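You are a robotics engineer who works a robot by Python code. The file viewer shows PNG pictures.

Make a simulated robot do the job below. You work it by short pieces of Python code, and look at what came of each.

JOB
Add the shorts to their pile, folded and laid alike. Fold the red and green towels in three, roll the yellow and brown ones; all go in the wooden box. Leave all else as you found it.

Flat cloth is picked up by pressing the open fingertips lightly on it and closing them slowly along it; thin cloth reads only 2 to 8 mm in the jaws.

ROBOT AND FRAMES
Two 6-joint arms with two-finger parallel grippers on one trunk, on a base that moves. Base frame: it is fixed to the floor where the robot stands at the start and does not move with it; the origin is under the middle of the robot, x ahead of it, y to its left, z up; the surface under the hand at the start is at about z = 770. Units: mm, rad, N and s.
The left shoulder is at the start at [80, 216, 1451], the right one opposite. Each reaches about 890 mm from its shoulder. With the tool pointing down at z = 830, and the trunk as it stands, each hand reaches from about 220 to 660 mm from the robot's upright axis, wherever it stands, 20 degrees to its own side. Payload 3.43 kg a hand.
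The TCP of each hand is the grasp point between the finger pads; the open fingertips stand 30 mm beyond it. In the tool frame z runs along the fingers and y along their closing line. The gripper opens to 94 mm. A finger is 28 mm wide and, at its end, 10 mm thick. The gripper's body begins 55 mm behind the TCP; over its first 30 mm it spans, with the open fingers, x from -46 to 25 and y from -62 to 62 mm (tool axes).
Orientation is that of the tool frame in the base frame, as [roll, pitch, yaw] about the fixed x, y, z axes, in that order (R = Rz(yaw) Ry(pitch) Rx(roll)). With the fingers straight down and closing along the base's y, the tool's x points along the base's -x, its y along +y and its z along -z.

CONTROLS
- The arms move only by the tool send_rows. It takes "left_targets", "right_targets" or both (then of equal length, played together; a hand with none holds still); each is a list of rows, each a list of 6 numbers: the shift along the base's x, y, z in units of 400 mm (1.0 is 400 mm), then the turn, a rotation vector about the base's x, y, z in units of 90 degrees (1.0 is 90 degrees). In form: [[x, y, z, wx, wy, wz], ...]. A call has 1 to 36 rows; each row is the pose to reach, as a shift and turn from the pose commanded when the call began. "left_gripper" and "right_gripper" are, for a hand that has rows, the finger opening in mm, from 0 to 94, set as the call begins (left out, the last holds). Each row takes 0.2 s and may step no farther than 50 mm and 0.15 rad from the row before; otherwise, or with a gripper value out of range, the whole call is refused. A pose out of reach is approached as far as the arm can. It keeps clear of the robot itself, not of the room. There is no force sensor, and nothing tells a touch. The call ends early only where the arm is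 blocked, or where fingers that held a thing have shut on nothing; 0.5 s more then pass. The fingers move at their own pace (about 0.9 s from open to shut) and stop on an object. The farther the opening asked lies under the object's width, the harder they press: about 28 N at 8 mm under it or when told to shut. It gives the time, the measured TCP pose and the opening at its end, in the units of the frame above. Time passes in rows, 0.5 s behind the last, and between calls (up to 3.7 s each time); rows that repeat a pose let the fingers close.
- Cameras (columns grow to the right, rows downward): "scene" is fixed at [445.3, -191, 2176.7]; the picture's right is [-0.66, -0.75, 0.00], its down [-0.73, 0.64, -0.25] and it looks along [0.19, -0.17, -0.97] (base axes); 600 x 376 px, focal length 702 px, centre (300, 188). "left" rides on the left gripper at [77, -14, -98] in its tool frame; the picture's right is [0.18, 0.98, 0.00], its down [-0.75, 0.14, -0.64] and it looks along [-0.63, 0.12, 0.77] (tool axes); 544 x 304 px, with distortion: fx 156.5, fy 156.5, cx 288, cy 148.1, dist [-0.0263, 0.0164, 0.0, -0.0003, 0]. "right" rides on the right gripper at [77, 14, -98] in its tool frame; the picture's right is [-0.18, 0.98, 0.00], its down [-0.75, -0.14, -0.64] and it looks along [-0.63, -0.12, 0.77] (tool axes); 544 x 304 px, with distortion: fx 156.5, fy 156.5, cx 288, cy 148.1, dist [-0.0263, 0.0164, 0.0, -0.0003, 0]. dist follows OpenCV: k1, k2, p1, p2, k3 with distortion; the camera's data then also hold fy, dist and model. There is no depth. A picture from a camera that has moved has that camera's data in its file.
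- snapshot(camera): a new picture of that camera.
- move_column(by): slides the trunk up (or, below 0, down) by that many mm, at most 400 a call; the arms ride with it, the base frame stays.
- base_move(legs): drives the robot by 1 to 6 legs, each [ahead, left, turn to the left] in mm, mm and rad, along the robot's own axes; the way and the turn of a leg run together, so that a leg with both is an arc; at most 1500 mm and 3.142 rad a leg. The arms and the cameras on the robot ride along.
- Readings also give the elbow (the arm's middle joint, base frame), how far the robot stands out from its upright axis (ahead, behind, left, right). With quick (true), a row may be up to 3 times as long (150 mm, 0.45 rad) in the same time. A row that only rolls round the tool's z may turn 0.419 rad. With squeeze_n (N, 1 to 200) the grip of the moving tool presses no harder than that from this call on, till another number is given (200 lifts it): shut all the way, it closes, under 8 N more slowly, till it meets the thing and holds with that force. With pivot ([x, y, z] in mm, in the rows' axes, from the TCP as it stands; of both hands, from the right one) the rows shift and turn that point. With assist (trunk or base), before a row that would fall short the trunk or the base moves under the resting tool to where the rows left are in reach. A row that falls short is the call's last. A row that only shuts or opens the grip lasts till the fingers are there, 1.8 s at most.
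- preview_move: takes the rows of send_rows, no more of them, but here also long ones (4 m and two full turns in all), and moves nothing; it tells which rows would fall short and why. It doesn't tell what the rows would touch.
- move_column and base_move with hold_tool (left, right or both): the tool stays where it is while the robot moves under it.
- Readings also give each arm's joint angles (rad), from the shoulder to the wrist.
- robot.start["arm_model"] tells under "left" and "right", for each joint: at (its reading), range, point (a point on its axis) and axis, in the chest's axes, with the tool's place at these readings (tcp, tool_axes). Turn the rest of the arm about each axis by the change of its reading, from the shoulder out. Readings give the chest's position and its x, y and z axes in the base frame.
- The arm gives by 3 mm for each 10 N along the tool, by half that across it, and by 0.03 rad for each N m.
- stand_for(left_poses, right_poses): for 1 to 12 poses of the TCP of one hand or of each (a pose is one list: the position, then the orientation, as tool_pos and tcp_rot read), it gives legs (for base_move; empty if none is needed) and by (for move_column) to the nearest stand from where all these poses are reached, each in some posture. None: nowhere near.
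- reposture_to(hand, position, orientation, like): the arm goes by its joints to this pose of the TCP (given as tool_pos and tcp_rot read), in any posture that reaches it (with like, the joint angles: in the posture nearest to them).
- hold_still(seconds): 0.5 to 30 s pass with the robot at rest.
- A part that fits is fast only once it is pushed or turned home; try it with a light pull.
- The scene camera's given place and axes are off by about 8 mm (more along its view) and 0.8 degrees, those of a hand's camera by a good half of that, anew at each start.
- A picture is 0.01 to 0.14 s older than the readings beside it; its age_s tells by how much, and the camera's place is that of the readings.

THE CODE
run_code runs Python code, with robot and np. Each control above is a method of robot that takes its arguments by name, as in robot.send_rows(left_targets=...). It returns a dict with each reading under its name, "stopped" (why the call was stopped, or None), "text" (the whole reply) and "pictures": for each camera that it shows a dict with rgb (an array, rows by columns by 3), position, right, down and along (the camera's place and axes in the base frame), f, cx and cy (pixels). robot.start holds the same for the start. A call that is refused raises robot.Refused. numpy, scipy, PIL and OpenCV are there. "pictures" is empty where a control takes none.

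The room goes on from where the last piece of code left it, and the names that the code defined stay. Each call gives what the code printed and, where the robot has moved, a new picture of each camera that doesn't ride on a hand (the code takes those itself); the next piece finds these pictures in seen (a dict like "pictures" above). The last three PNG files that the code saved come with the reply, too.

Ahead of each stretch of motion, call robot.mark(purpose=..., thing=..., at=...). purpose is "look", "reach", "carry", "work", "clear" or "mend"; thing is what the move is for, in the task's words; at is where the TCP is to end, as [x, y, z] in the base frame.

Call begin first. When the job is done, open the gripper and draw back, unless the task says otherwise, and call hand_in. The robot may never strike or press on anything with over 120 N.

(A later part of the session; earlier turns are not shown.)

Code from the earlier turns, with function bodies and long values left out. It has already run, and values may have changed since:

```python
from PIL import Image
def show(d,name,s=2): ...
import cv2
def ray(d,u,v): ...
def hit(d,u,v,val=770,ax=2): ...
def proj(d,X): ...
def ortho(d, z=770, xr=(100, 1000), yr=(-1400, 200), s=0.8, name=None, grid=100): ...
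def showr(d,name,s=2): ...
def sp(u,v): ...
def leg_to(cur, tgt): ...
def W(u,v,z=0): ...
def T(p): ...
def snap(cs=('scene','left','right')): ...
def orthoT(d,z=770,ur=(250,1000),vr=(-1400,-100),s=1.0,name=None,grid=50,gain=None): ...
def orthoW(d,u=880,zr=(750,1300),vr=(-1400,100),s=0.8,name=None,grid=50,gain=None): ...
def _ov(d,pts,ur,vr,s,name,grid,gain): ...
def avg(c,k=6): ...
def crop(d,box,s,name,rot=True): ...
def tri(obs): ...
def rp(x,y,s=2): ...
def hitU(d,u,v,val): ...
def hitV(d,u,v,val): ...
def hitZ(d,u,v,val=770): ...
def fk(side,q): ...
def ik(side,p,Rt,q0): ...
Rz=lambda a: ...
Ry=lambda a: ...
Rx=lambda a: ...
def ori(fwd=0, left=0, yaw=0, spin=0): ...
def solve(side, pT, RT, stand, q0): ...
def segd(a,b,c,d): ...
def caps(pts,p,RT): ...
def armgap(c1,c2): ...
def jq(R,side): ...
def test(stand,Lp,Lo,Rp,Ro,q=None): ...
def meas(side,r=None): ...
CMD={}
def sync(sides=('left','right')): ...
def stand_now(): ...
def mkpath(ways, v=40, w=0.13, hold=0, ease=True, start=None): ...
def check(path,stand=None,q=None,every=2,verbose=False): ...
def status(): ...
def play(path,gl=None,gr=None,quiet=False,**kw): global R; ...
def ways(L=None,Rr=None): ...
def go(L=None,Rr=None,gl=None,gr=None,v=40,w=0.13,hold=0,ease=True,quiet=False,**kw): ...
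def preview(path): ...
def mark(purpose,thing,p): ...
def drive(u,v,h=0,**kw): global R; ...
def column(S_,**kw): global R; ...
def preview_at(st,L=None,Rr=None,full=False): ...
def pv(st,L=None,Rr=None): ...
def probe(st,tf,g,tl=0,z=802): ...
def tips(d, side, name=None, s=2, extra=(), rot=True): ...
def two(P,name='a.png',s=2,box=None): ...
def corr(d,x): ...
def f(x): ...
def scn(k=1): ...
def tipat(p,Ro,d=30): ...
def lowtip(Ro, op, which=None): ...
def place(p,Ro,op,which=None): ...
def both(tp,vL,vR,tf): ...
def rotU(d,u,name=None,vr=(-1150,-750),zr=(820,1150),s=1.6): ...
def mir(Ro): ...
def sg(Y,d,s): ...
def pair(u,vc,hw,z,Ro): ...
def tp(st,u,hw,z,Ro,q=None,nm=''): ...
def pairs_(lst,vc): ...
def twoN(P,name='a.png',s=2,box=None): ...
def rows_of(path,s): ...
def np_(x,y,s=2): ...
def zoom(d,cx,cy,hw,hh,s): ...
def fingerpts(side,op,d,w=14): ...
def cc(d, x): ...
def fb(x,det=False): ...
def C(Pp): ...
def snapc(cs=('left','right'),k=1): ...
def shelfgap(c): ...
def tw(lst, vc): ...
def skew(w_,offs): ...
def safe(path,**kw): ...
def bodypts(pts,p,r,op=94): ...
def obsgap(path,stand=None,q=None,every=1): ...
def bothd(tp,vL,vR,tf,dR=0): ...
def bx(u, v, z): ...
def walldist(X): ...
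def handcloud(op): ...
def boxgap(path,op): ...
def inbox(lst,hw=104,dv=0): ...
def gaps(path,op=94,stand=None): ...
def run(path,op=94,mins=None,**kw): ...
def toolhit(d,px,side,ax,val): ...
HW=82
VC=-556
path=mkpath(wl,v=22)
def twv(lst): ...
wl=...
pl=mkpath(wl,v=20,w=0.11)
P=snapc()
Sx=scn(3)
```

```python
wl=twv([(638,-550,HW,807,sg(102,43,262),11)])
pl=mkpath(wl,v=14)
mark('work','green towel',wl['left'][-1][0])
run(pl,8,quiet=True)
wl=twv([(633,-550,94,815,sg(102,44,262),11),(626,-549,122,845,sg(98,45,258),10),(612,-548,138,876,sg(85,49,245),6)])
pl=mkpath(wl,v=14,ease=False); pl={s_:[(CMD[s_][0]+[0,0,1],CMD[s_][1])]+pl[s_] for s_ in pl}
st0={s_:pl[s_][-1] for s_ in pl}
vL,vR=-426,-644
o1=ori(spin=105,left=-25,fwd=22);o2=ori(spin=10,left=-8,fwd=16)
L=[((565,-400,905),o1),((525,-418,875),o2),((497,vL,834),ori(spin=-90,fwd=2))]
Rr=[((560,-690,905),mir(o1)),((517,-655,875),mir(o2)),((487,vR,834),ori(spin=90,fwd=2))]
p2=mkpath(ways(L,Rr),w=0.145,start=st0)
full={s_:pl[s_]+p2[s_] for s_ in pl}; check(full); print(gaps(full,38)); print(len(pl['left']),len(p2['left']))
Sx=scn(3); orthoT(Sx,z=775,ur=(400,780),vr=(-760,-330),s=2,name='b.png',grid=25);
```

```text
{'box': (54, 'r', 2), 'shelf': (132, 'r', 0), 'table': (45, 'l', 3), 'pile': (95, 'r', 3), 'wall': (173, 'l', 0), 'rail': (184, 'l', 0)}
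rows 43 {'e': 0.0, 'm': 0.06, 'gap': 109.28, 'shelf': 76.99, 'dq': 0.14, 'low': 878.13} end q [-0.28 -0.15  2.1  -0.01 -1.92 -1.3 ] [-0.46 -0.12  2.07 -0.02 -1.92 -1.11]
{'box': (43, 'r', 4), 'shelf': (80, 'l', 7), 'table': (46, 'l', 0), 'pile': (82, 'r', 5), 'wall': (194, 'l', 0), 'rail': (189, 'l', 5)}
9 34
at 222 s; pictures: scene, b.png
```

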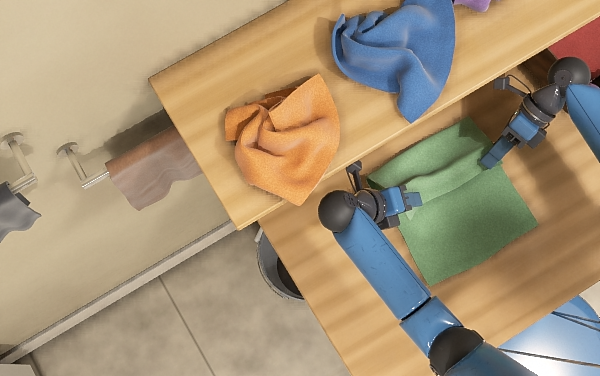

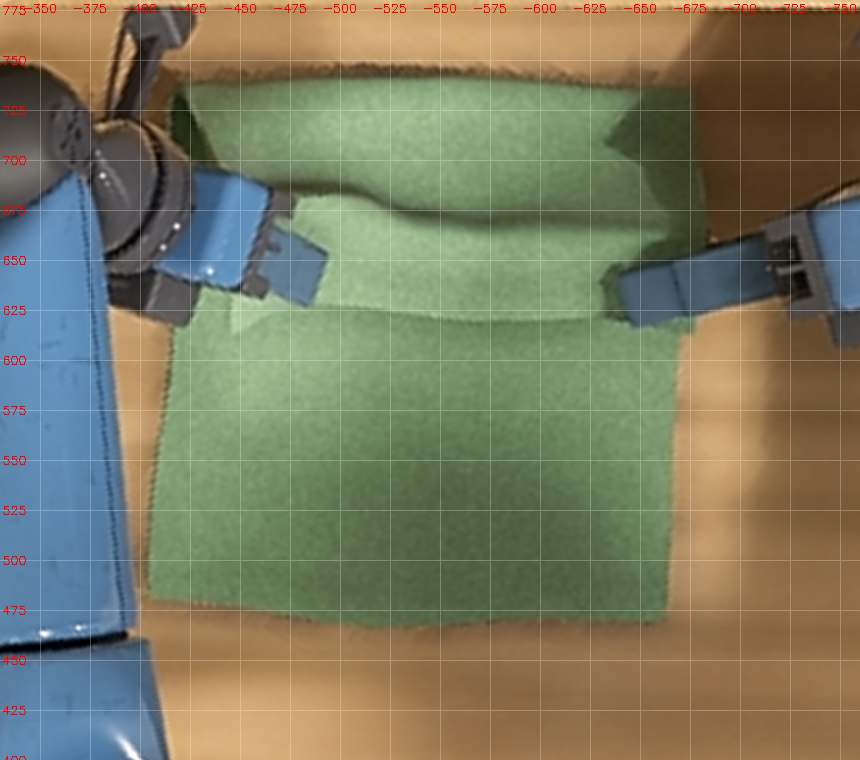

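```python
mark('clear','green towel',pl['left'][-1][0])
a_={s_:full[s_][:9] for s_ in full}; b_={s_:full[s_][9:] for s_ in full}
safe(a_,gl=34,gr=34,squeeze_n=200,quiet=True)
mark('reach','green towel',b_['left'][-1][0])
safe(b_,gl=38,gr=38)
P=snapc(); two(P,'a.png',2)
Sx=scn(3); orthoT(Sx,z=775,ur=(400,780),vr=(-760,-330),s=2,name='b.png',grid=25);
a_=orthoT(P['left'],z=773,ur=(420,780),vr=(-720,-360),s=1.6,grid=20);b_=orthoT(P['right'],z=773,ur=(420,780),vr=(-720,-360),s=1.6,grid=20)
Image.fromarray(np.hstack([a_,b_])).save('c.png')
```

```text
left at [ 496.6 -426.5  833.8] off [-0.4 -0.5 -0.2] rot off 0.004 open 38.2 q [-0.28 -0.15  2.1  -0.01 -1.92 -1.3 ]
right at [ 487.2 -643.8  833.9] off [ 0.2  0.2 -0.1] rot off 0.002 open 38.1 q [-0.46 -0.12  2.07 -0.02 -1.92 -1.11]
t 231.7 stand [ 129.9 -563.2    0.  1319.7] stopped None
at 232 s; pictures: scene, a.png, b.png, c.png
```

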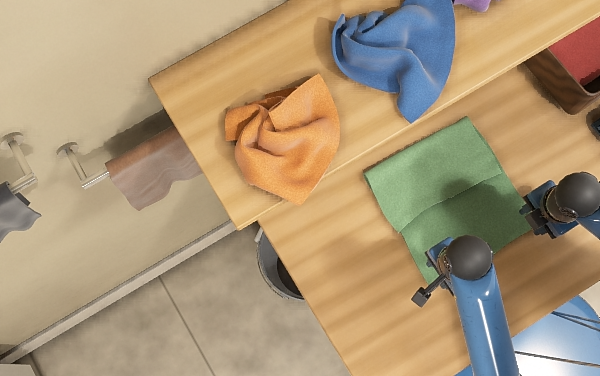

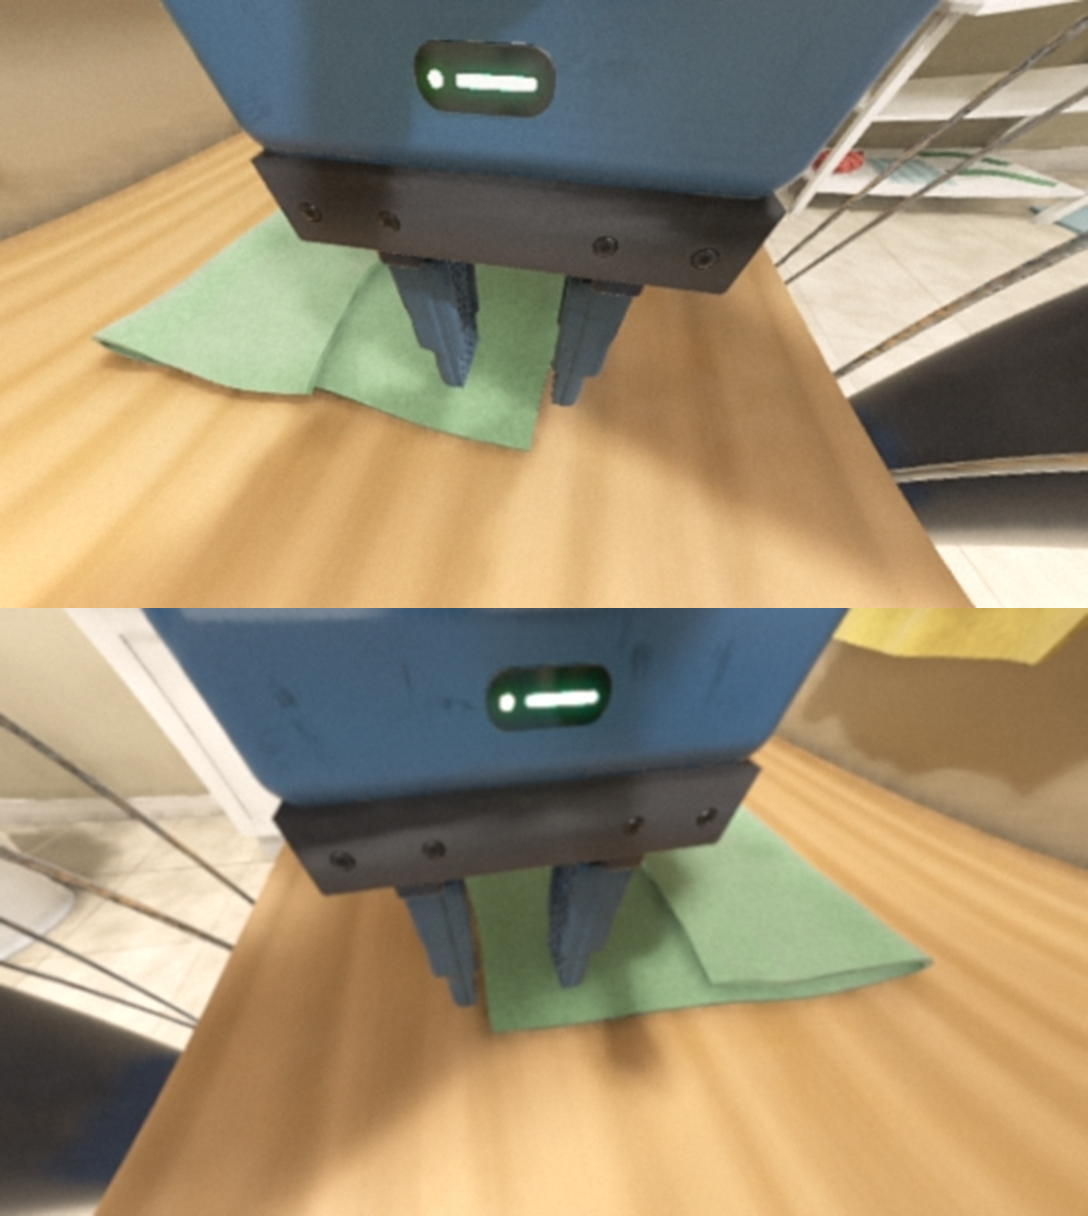

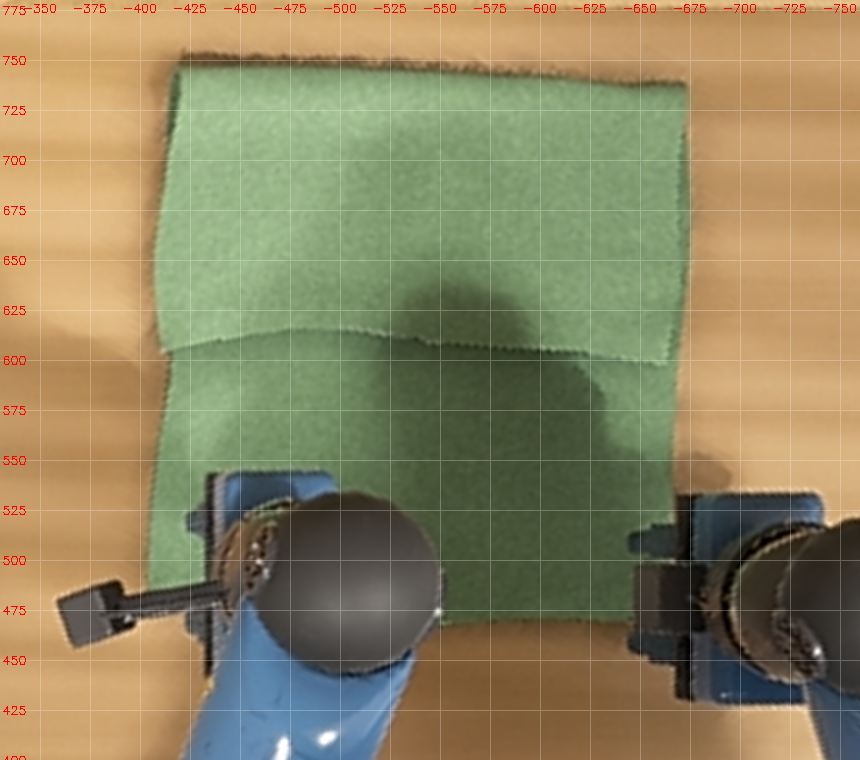

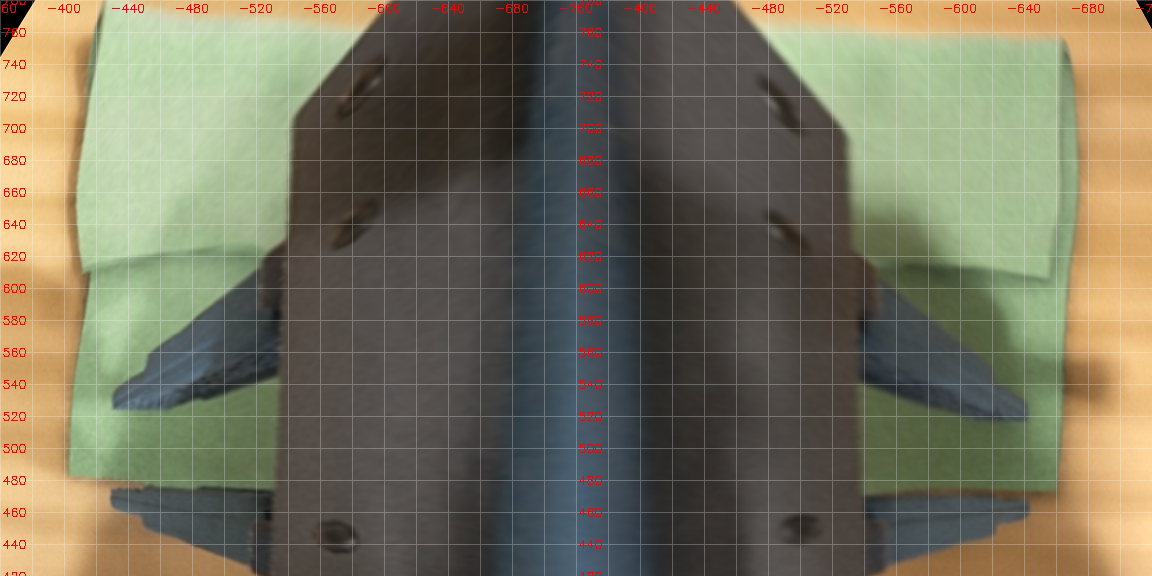

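```python
oL=ori(spin=-90);oR=ori(spin=90)
vL,vR=-425,-642
mark('reach','green towel',(497,vL,799))
safe(mkpath(ways([((497,vL,815),oL),((497,vL,799.5),oL)],[((489,vR,815),oR),((489,vR,799.5),oR)]),v=14),quiet=True)
go([((497,vL,799),oL)],[((489,vR,799),oR)],gl=0,gr=0,hold=9,squeeze_n=7.5)
P=snapc();two(P,'b.png',s=3,box=(130,120,410,270))
```

```text
left at [ 499.2 -425.7  802.9] off [ 2.2 -0.7  3.9] rot off 0.015 open 10.1 q [-0.26 -0.15  2.    0.   -1.84 -1.31]
right at [ 490.6 -641.5  802.8] off [1.6 0.5 3.8] rot off 0.008 open 11.5 q [-0.46 -0.11  1.96 -0.   -1.84 -1.11]
t 237.4 stand [ 129.2 -563.1    0.  1319.7] stopped None
at 237 s; pictures: scene, b.png
```

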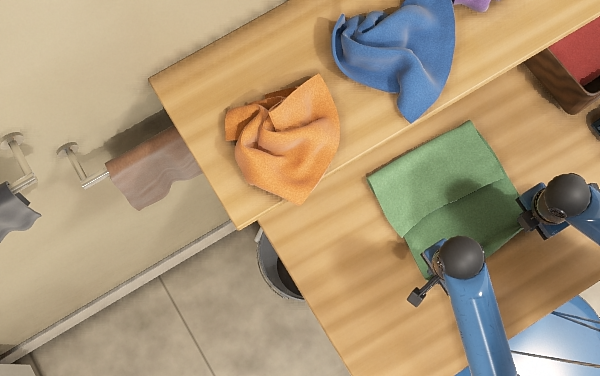

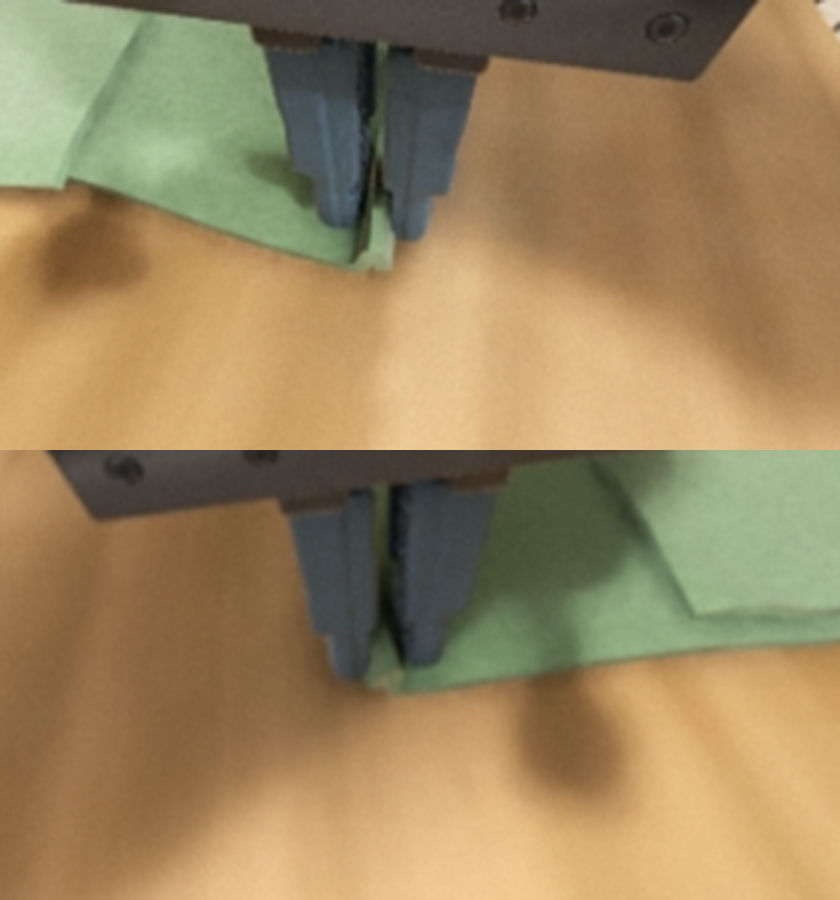

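```python
w_=bothd([(499,782),(531,828),(587,848),(641,828),(674,786)],vL,vR,[1,8,8,-3,-13],dR=-8)
for i,dv in ((1,-2),(2,-5),(3,-9),(4,-11)):
    for s_ in w_: w_[s_][i]=(w_[s_][i][0]+[0,dv,0],w_[s_][i][1])
path=mkpath(w_,v=22); path={s_:[(CMD[s_][0]+[0,0,2],CMD[s_][1])]*2+path[s_] for s_ in path}
check(path)
mark('work','green towel',w_['left'][-1][0])
run(path,10,gl=0,gr=0,squeeze_n=25)
P=snapc();two(P,'b.png')
Sx=scn(2);orthoT(Sx,z=778,ur=(520,780),vr=(-760,-330),s=2,name='a.png',grid=25);
```

```text
rows 15 {'e': 0.0, 'm': 0.02, 'gap': 127.07, 'shelf': 43.36, 'dq': 0.15, 'low': 874.0} end q [-0.17  0.5   1.17  0.04 -1.9  -1.39] [-0.24  0.5   1.18  0.06 -1.89 -1.32]
{'box': (92, 'r', 14), 'shelf': (47, 'l', 10), 'table': (85, 'r', 14), 'pile': (136, 'r', 0), 'wall': (195, 'l', 14), 'rail': (139, 'l', 14)}
left at [ 680.2 -436.3  815. ] off [-0.5 -0.3 -0.2] rot off 0.006 open 4.2 q [-0.17  0.49  1.19  0.04 -1.9  -1.39]
right at [ 672.5 -653.2  815.8] off [-0.2 -0.2  0.6] rot off 0.004 open 4.5 q [-0.24  0.49  1.19  0.06 -1.9  -1.31]
t 241.0 stand [ 129.8 -563.     0.  1319.7] stopped None
at 241 s; pictures: scene, b.png, a.png
```

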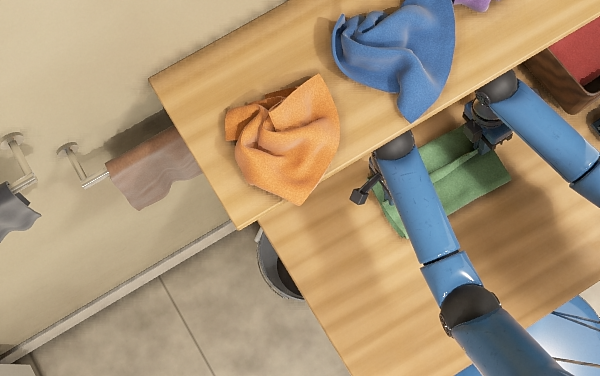

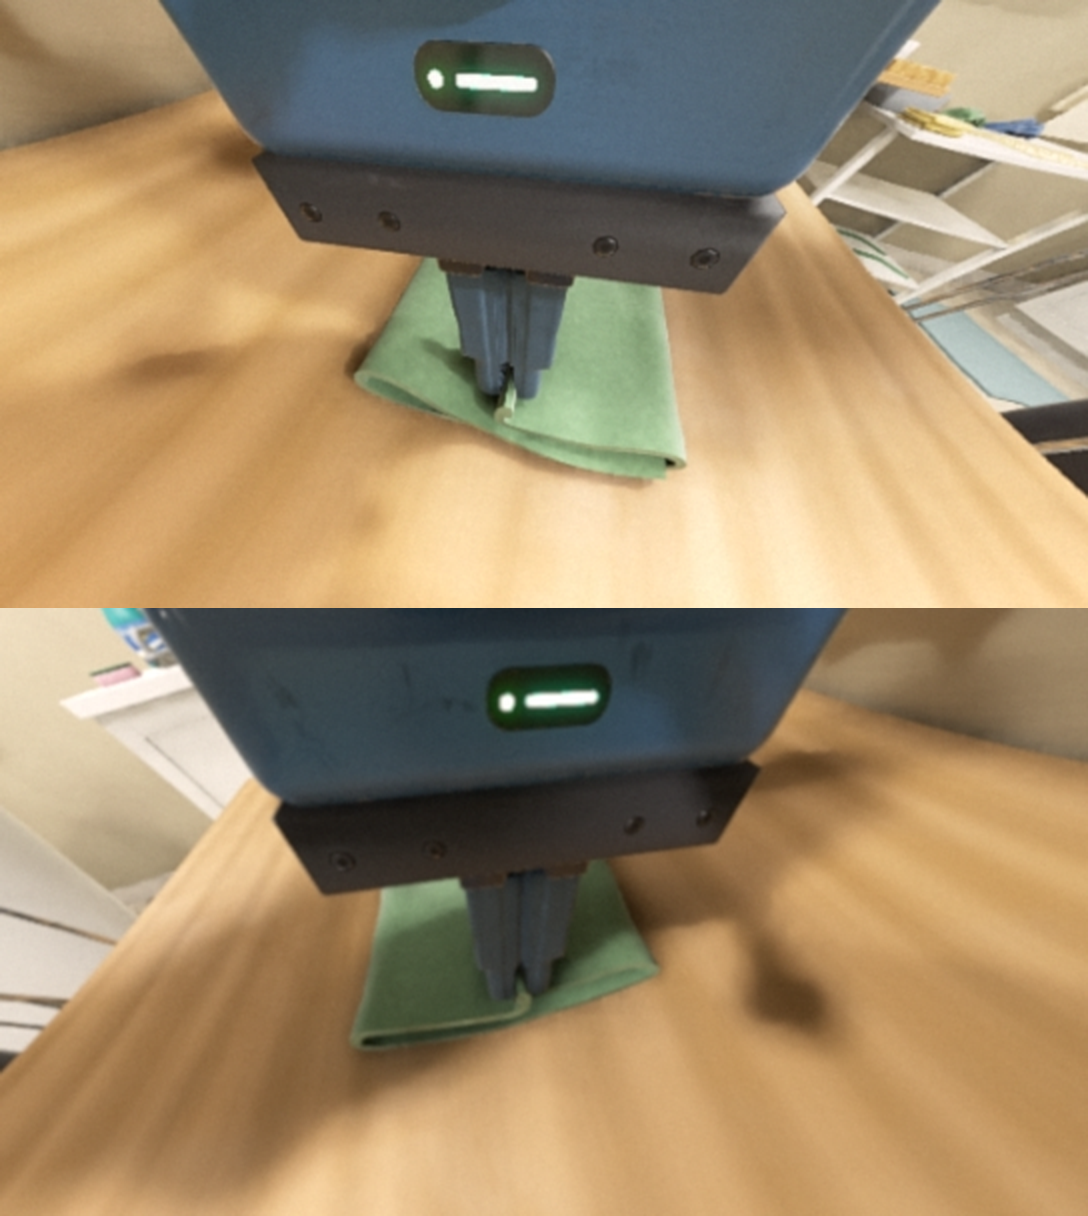

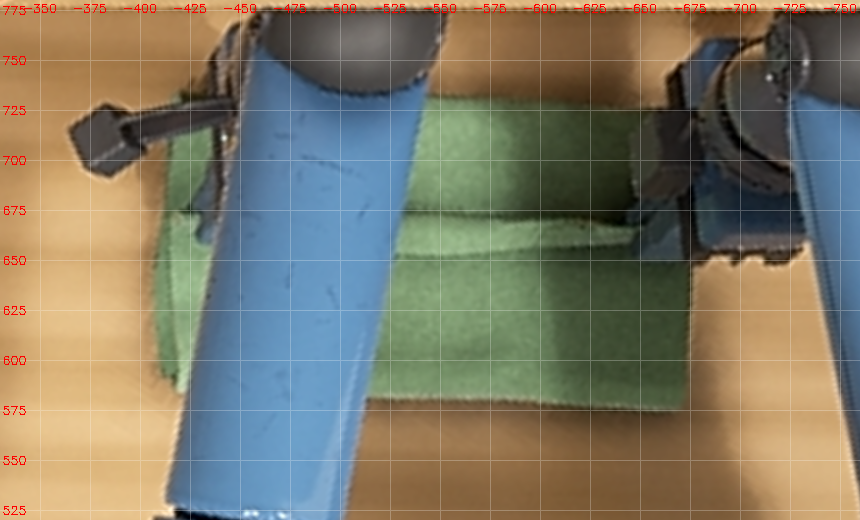

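```python
w_=bothd([(683,787)],-434,-651,[-8],dR=-7)
safe(mkpath(w_,v=10,w=0.07),quiet=True)
w_=bothd([(686,789)],-434,-651,[-3],dR=-7)
mark('clear','green towel',w_['left'][-1][0])
safe(mkpath(w_,v=10,w=0.07,hold=1),gl=56,gr=56,squeeze_n=200)
P=snapc();two(P,'b.png',s=3,box=(130,120,410,270))
Sx=scn(2);orthoT(Sx,z=778,ur=(520,780),vr=(-760,-330),s=2,name='a.png',grid=25);
```

```text
left at [ 688.4 -434.3  819.3] off [ 0.9 -0.3  0.3] rot off 0.002 open 56.0 q [-0.18  0.41  1.35  0.01 -1.81 -1.39]
right at [ 680.7 -651.2  818.9] off [ 0.1 -0.2 -0.1] rot off 0.003 open 56.2 q [-0.26  0.41  1.35  0.02 -1.8  -1.31]
t 243.0 stand [ 130.2 -563.     0.  1319.7] stopped None
at 243 s; pictures: scene, b.png, a.png
```

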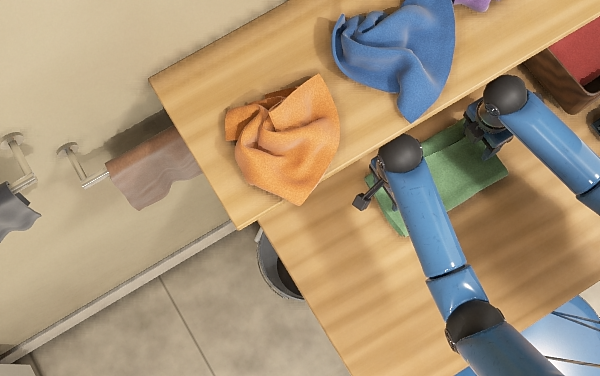

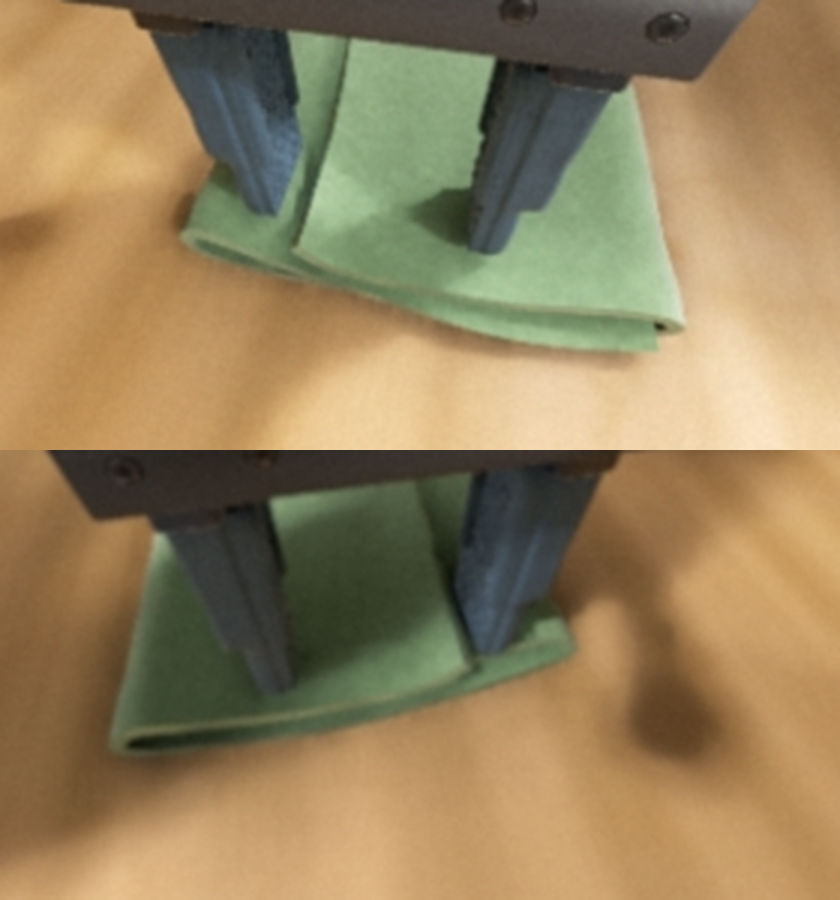

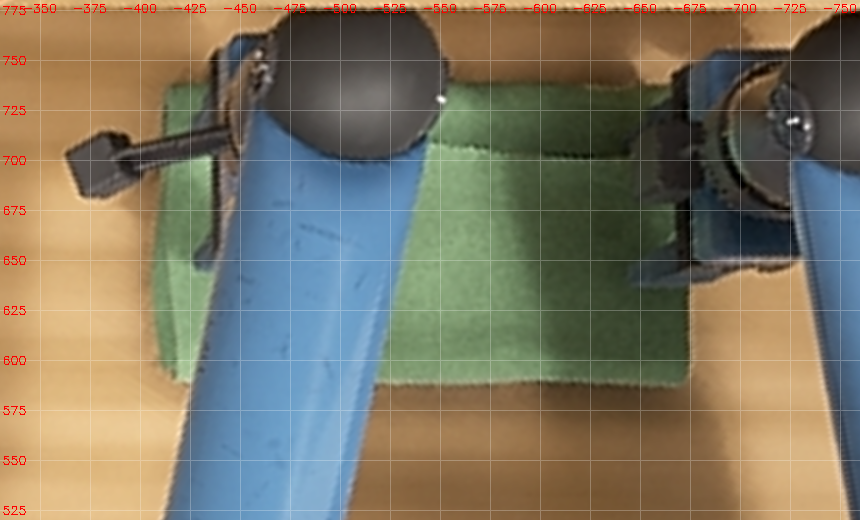

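```python
mark('reach','green towel',(709,-439,804))
path=mkpath(ways([((709,-439,819),oL),((709,-439,804),oL)],[((708,-648,819),oR),((708,-648,804),oR)]),v=10); check(path)
run(path,64,gl=64,gr=64,quiet=True)
go([((709,-439,803),oL)],[((708,-648,803),oR)],gl=0,gr=0,hold=17,squeeze_n=7.5)
P=snapc();two(P,'b.png',s=3,box=(130,120,410,270))
```

```text
rows 6 {'e': 0.0, 'm': 0.22, 'gap': 118.93, 'shelf': 76.01, 'dq': 0.03, 'low': 877.0} end q [-0.18  0.44  1.25  0.   -1.69 -1.39] [-0.26  0.46  1.21  0.   -1.68 -1.31]
{'box': (94, 'r', 5), 'shelf': (78, 'l', 0), 'table': (89, 'l', 5), 'pile': (158, 'r', 0), 'wall': (197, 'l', 2), 'rail': (151, 'l', 2)}
left at [ 708.  -439.7  808.4] off [-1.  -0.7  5.4] rot off 0.007 open 24.2 q [-0.18  0.44  1.25  0.01 -1.7  -1.39]
right at [ 707.  -647.6  808.2] off [-1.   0.4  5.2] rot off 0.002 open 23.4 q [-0.26  0.47  1.22  0.   -1.69 -1.31]
t 248.5 stand [ 127.  -563.     0.  1319.7] stopped None
at 248 s; pictures: scene, b.png
```

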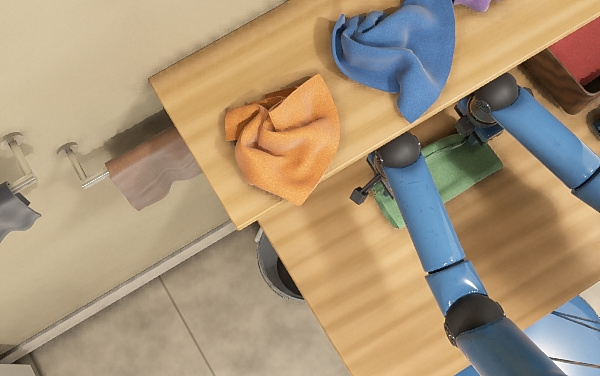

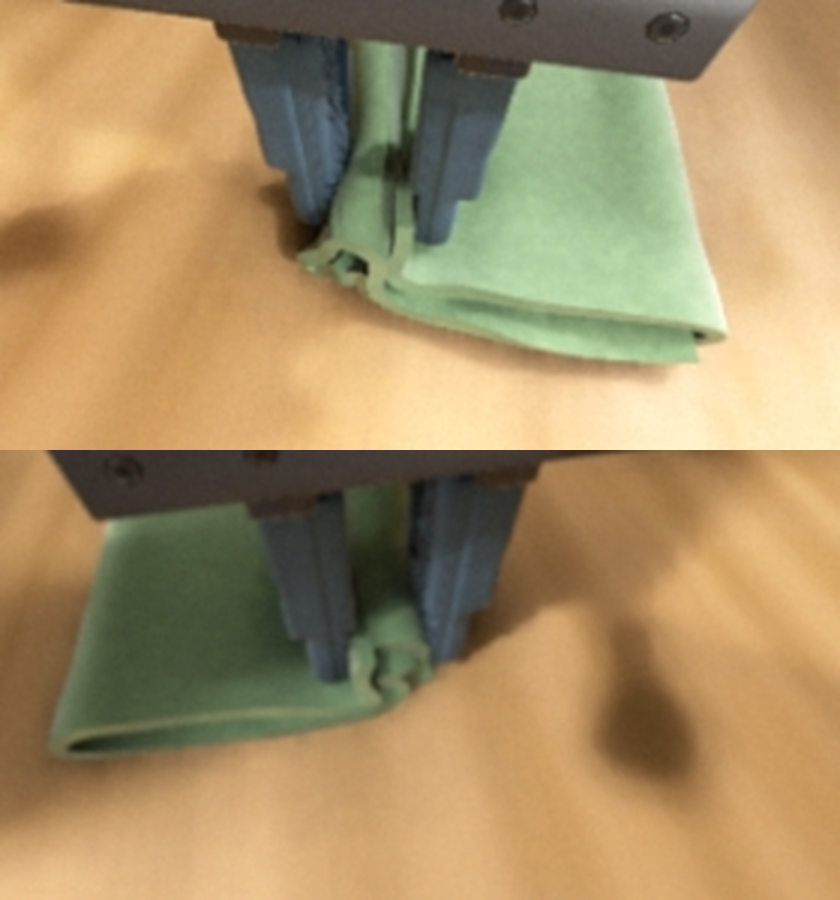

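```python
go([((709,-439,806),oL)],[((708,-648,806),oR)],gl=0,gr=0,hold=3,squeeze_n=28)
w_=bothd([(700,825),(662,905),(640,996)],-439,-648,[8,22,36])
path=mkpath(w_,v=26);check(path)
mark('carry','green towel',w_['left'][-1][0])
run(path,14)
P=snapc();two(P,'b.png')
```

```text
left at [ 708.9 -440.3  809.3] off [-0.1 -1.3  3.3] rot off 0.007 open 13.3 q [-0.18  0.44  1.26  0.01 -1.7  -1.39]
right at [ 708.2 -647.3  809.2] off [0.2 0.7 3.2] rot off 0.004 open 11.8 q [-0.26  0.47  1.22  0.   -1.69 -1.32]
t 249.8 stand [ 128.2 -563.3    0.  1319.7] stopped None
rows 11 {'e': 0.0, 'm': 0.16, 'gap': 118.93, 'shelf': 37.14, 'dq': 0.14, 'low': 892.11} end q [-0.3   0.11  2.34 -0.18 -1.84 -1.37] [-0.42  0.15  2.3  -0.25 -1.85 -1.3 ]
{'box': (99, 'r', 0), 'shelf': (37, 'l', 3), 'table': (102, 'r', 0), 'pile': (163, 'r', 0), 'wall': (202, 'l', 0), 'rail': (162, 'l', 0)}
left at [ 623.3 -439.5 1020.2] off [ 0.9 -0.5 -0.1] rot off 0.006 open 12.0 q [-0.3   0.11  2.35 -0.18 -1.85 -1.37]
right at [ 623.  -647.8 1019.7] off [ 0.6  0.2 -0.6] rot off 0.010 open 11.4 q [-0.42  0.14  2.3  -0.25 -1.86 -1.29]
t 252.4 stand [ 130.6 -563.1    0.  1319.7] stopped None
at 253 s; pictures: scene, b.png
```

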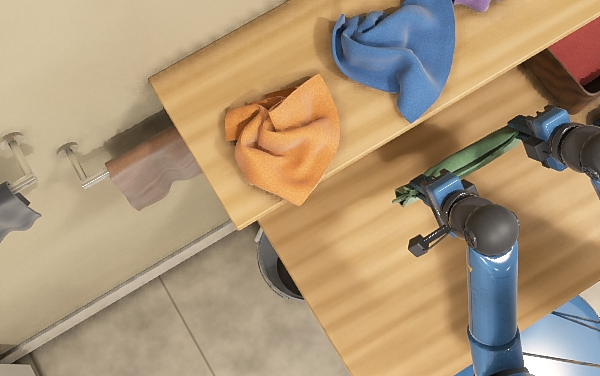

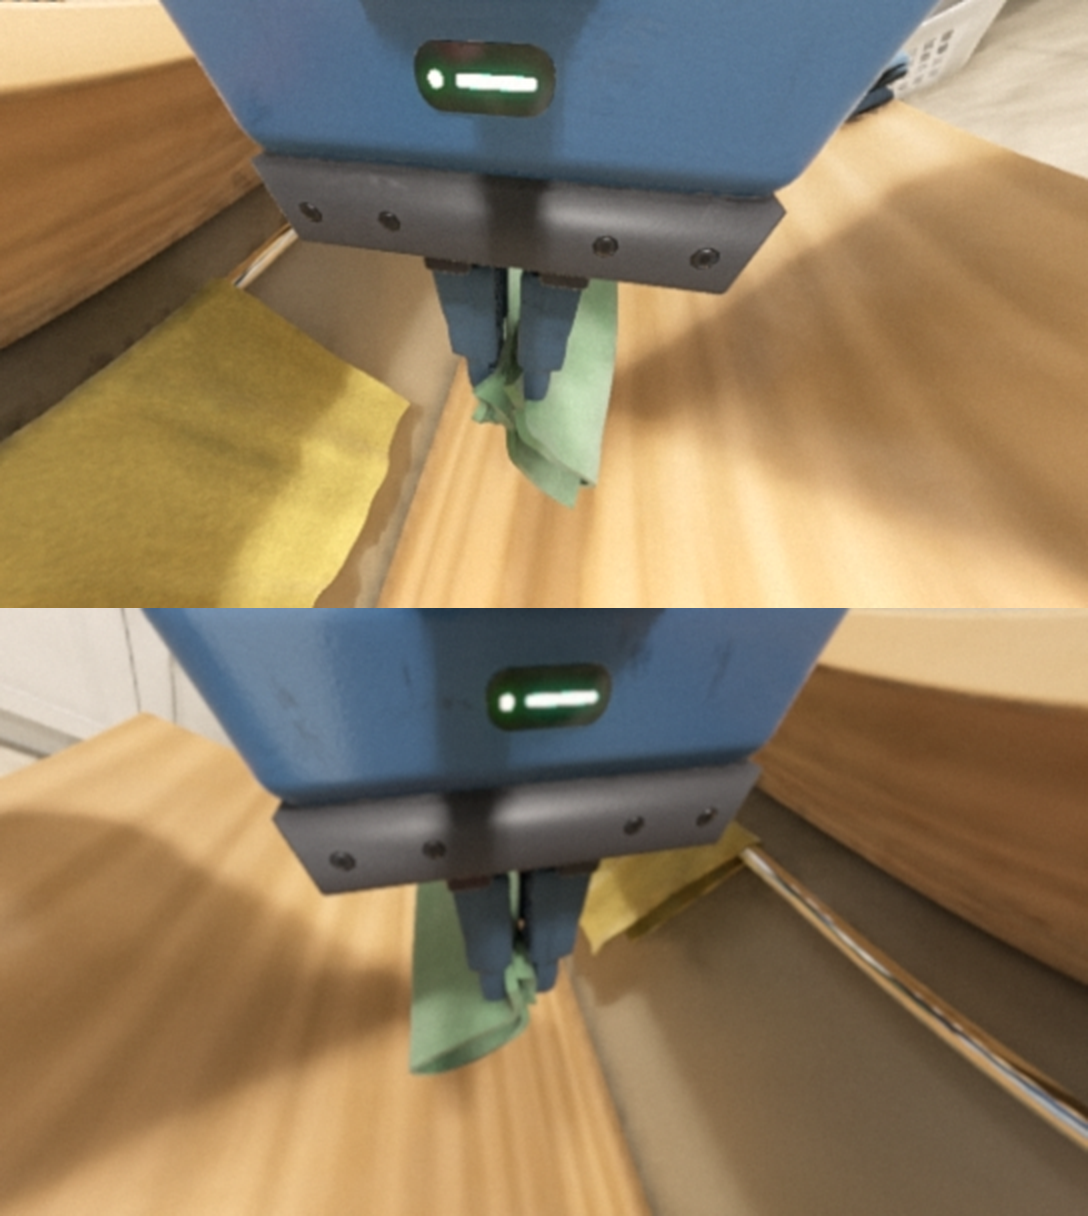

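```python
mark('carry','green towel',CMD['left'][0]+[-30,-455,0])
drive(100,-1018,0)
P=snapc();two(P,'b.png')
a_=orthoT(P['left'],z=880,ur=(560,900),vr=(-1230,-800),s=1.45,grid=20);b_=orthoT(P['right'],z=880,ur=(560,900),vr=(-1230,-800),s=1.45,grid=20)
def ovbox(im,ur,vr,s):
    im=np.ascontiguousarray(im).copy()
    pts=[bx(a,b,880) for a,b in((-112,-165),(112,-165),(112,165),(-112,165))]
    px=np.array([[(vr[1]-p[1])*s,(ur[1]-p[0])*s] for p in pts]).round().astype(np.int32)
    cv2.polylines(im,[px],True,(0,255,255),1); return im
Image.fromarray(np.hstack([ovbox(np.array(x_),(560,900),(-1230,-800),1.45) for x_ in(a_,b_)])).save('a.png')
w_=inbox([(-72,985,34),(-62,925,26),(-58,890,19),(-12,844,12),(40,801,14)])
path=mkpath(w_,v=22);check(path);print(gaps(path,14))
```

```text
left at [ 593.1 -888.5 1019.9] off [0. 0. 0.] rot off 0.000 open 12.0 q [-0.3   0.11  2.35 -0.18 -1.85 -1.37]
right at [  594.1 -1096.9  1020.4] off [0. 0. 0.] rot off 0.000 open 11.4 q [-0.42  0.15  2.3  -0.25 -1.86 -1.29]
t 256.7 stand [  101.  -1014.1     0.3  1319.7] stopped None
rows 16 {'e': 0.0, 'm': 0.16, 'gap': 117.93, 'shelf': 19.0, 'dq': 0.12, 'low': 900.2} end q [-0.21  0.59  1.07 -0.06 -1.42 -1.31] [-0.19  0.61  1.02 -0.04 -1.39 -1.42]
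{'box': (27, 'r', 15), 'shelf': (22, 'r', 10), 'table': (98, 'l', 15), 'pile': (69, 'l', 8), 'wall': (141, 'r', 15), 'rail': (131, 'r', 15)}
at 257 s; pictures: scene, b.png, a.png
```

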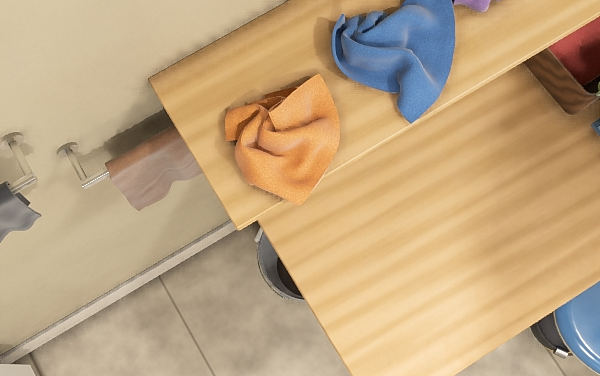

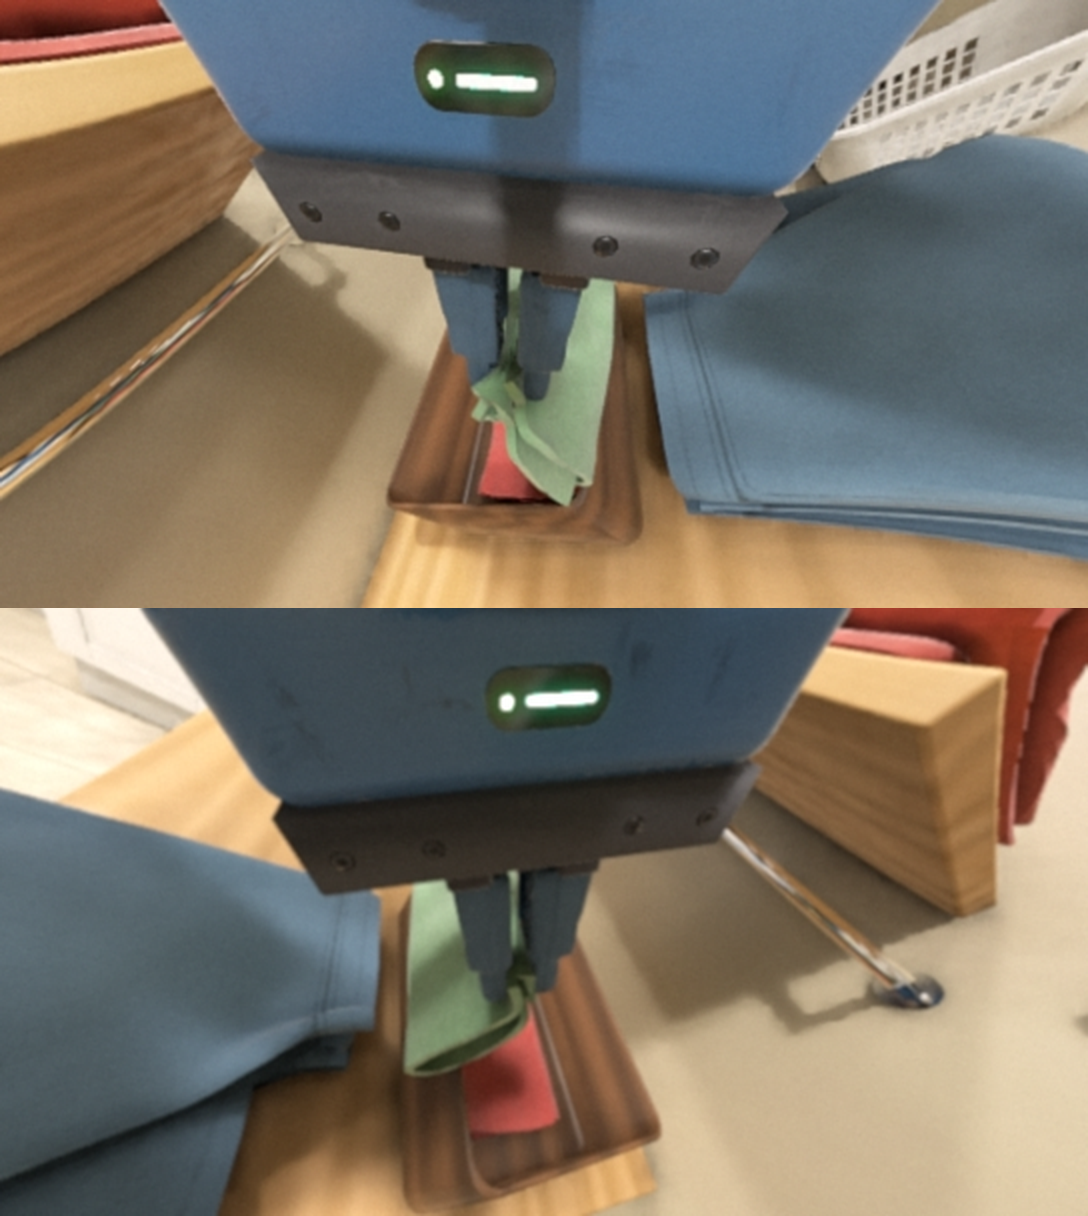

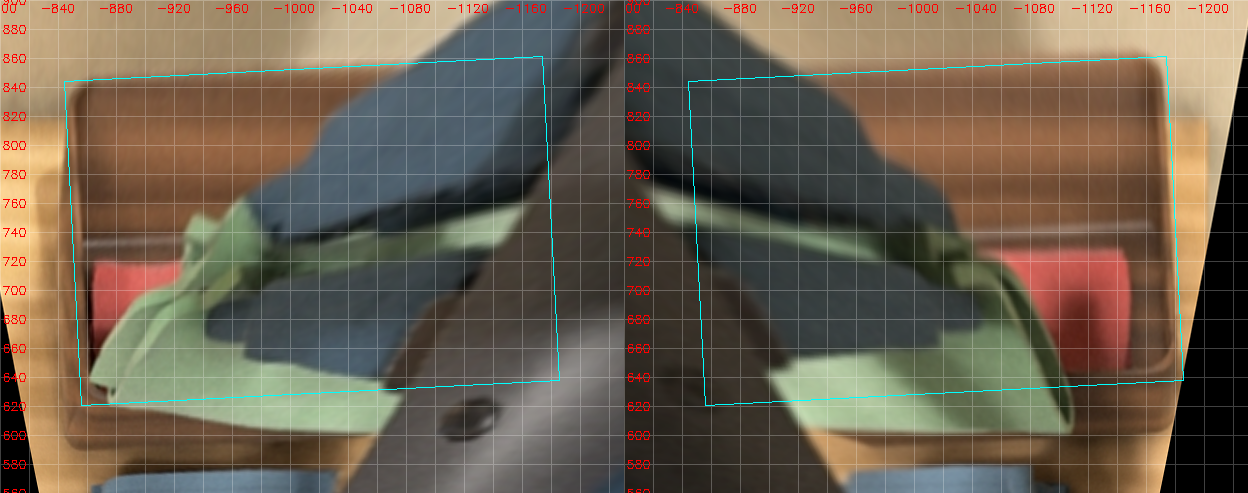

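```python
w_=inbox([(-72,987,35),(-63,927,27),(-58,890,19),(-12,844,13),(37,801,14)],dv=4)
path=mkpath(w_,v=22)
mark('carry','green towel',w_['left'][-1][0])
run(path,14)
P=snapc();two(P,'b.png',s=3,box=(110,110,430,290))
# plan the way out
w_=inbox([(39,808,13),(37,818,14),(-5,872,21),(-55,925,28),(-100,975,33)],dv=4)
path=mkpath(w_,v=24); path={s_:[(CMD[s_][0]+[1,0,2],CMD[s_][1]),(CMD[s_][0]+[2,0,5],CMD[s_][1])]+path[s_] for s_ in path}
check(path);print(gaps(path,72))
```

```text
{'box': (23, 'l', 12), 'shelf': (23, 'r', 9), 'table': (98, 'l', 14), 'pile': (70, 'l', 8), 'wall': (144, 'r', 14), 'rail': (134, 'r', 14)}
left at [ 764.5 -908.4  832.2] off [-0.5 -2.8  2.1] rot off 0.001 open 11.4 q [-0.21  0.57  1.1  -0.06 -1.44 -1.32]
right at [  775.2 -1115.7   830.5] off [-0.8 -2.4  0.4] rot off 0.004 open 11.4 q [-0.2   0.6   1.04 -0.04 -1.4  -1.41]
t 260.7 stand [   99.9 -1017.2     0.3  1319.7] stopped None
rows 14 {'e': 0.0, 'm': 0.18, 'gap': 117.93, 'shelf': 14.17, 'dq': 0.15, 'low': 902.2} end q [-0.35  0.18  2.19 -0.22 -1.82 -1.29] [-0.3   0.19  2.18 -0.14 -1.8  -1.39]
{'box': (19, 'l', 1), 'shelf': (18, 'r', 6), 'table': (100, 'l', 0), 'pile': (69, 'l', 8), 'wall': (138, 'r', 2), 'rail': (126, 'r', 2)}
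at 261 s; pictures: scene, b.png
```

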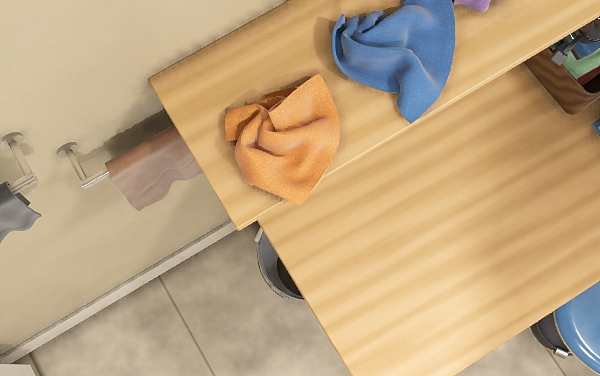

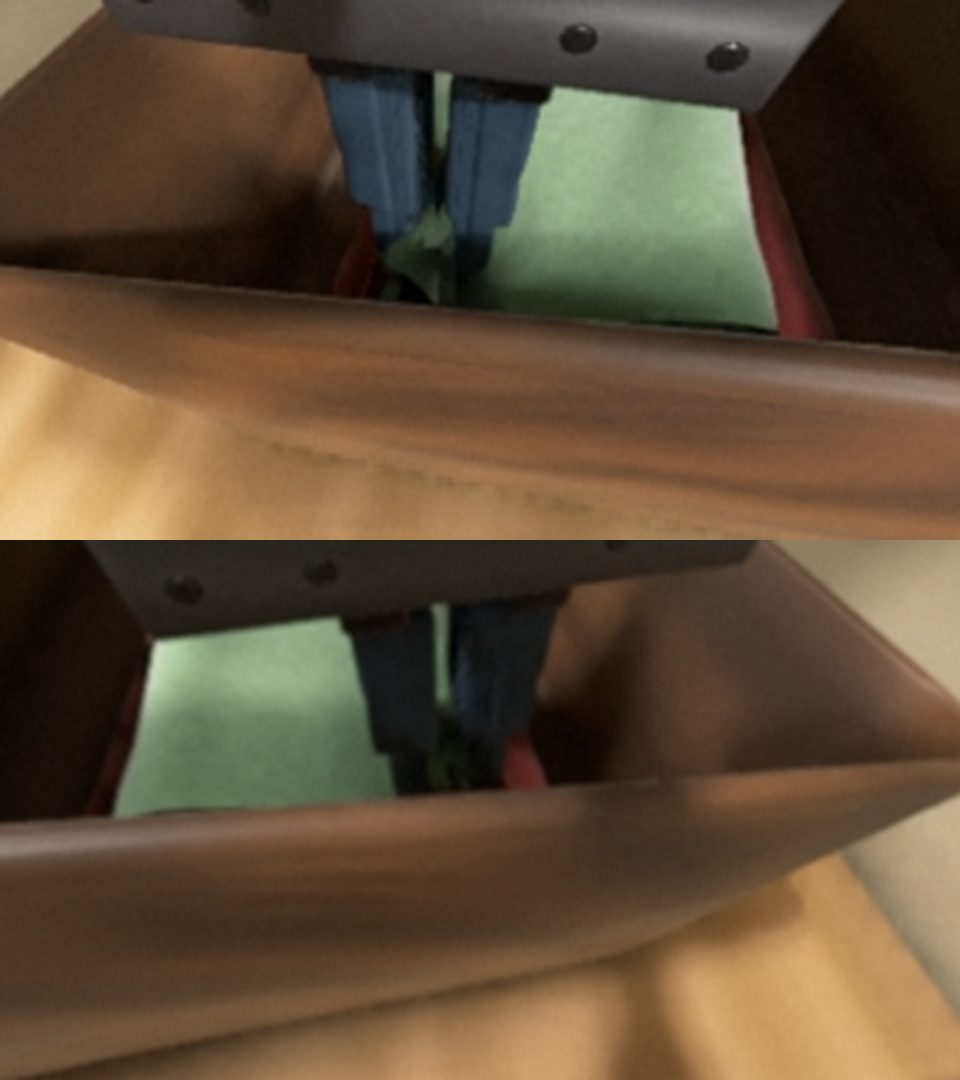

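```python
w_=inbox([(39,810,14),(37,820,15),(-8,868,23),(-58,920,30),(-110,968,35)],dv=2)
path=mkpath(w_,v=24); path={s_:[(CMD[s_][0]+[1,-1,4],CMD[s_][1]),(CMD[s_][0]+[2,-1,7],CMD[s_][1])]+path[s_] for s_ in path}
check(path)
mark('clear','green towel',w_['left'][-1][0])
run(path,72,gl=72,gr=72,squeeze_n=200)
P=snapc(k=2);two(P,'b.png')
a_=orthoT(P['left'],z=800,ur=(600,900),vr=(-1230,-800),s=1.45,grid=20);b_=orthoT(P['right'],z=800,ur=(600,900),vr=(-1230,-800),s=1.45,grid=20)
Image.fromarray(np.hstack([a_,b_])).save('a.png')
```

```text
rows 14 {'e': 0.0, 'm': 0.24, 'gap': 117.93, 'shelf': 27.09, 'dq': 0.15, 'low': 904.2} end q [-0.38  0.13  2.22 -0.24 -1.77 -1.27] [-0.3   0.13  2.21 -0.15 -1.75 -1.38]
{'box': (18, 'r', 8), 'shelf': (28, 'r', 5), 'table': (102, 'l', 0), 'pile': (64, 'l', 8), 'wall': (138, 'r', 2), 'rail': (129, 'r', 2)}
left at [ 608.  -917.5  992.9] off [-0.4 -1.7  0.3] rot off 0.004 open 71.7 q [-0.38  0.13  2.22 -0.24 -1.78 -1.26]
right at [  619.  -1125.6   992.4] off [-0.3 -2.1 -0.2] rot off 0.002 open 71.8 q [-0.3   0.13  2.22 -0.15 -1.75 -1.39]
t 264.6 stand [  101.3 -1017.1     0.3  1319.7] stopped None
at 265 s; pictures: scene, b.png, a.png
```

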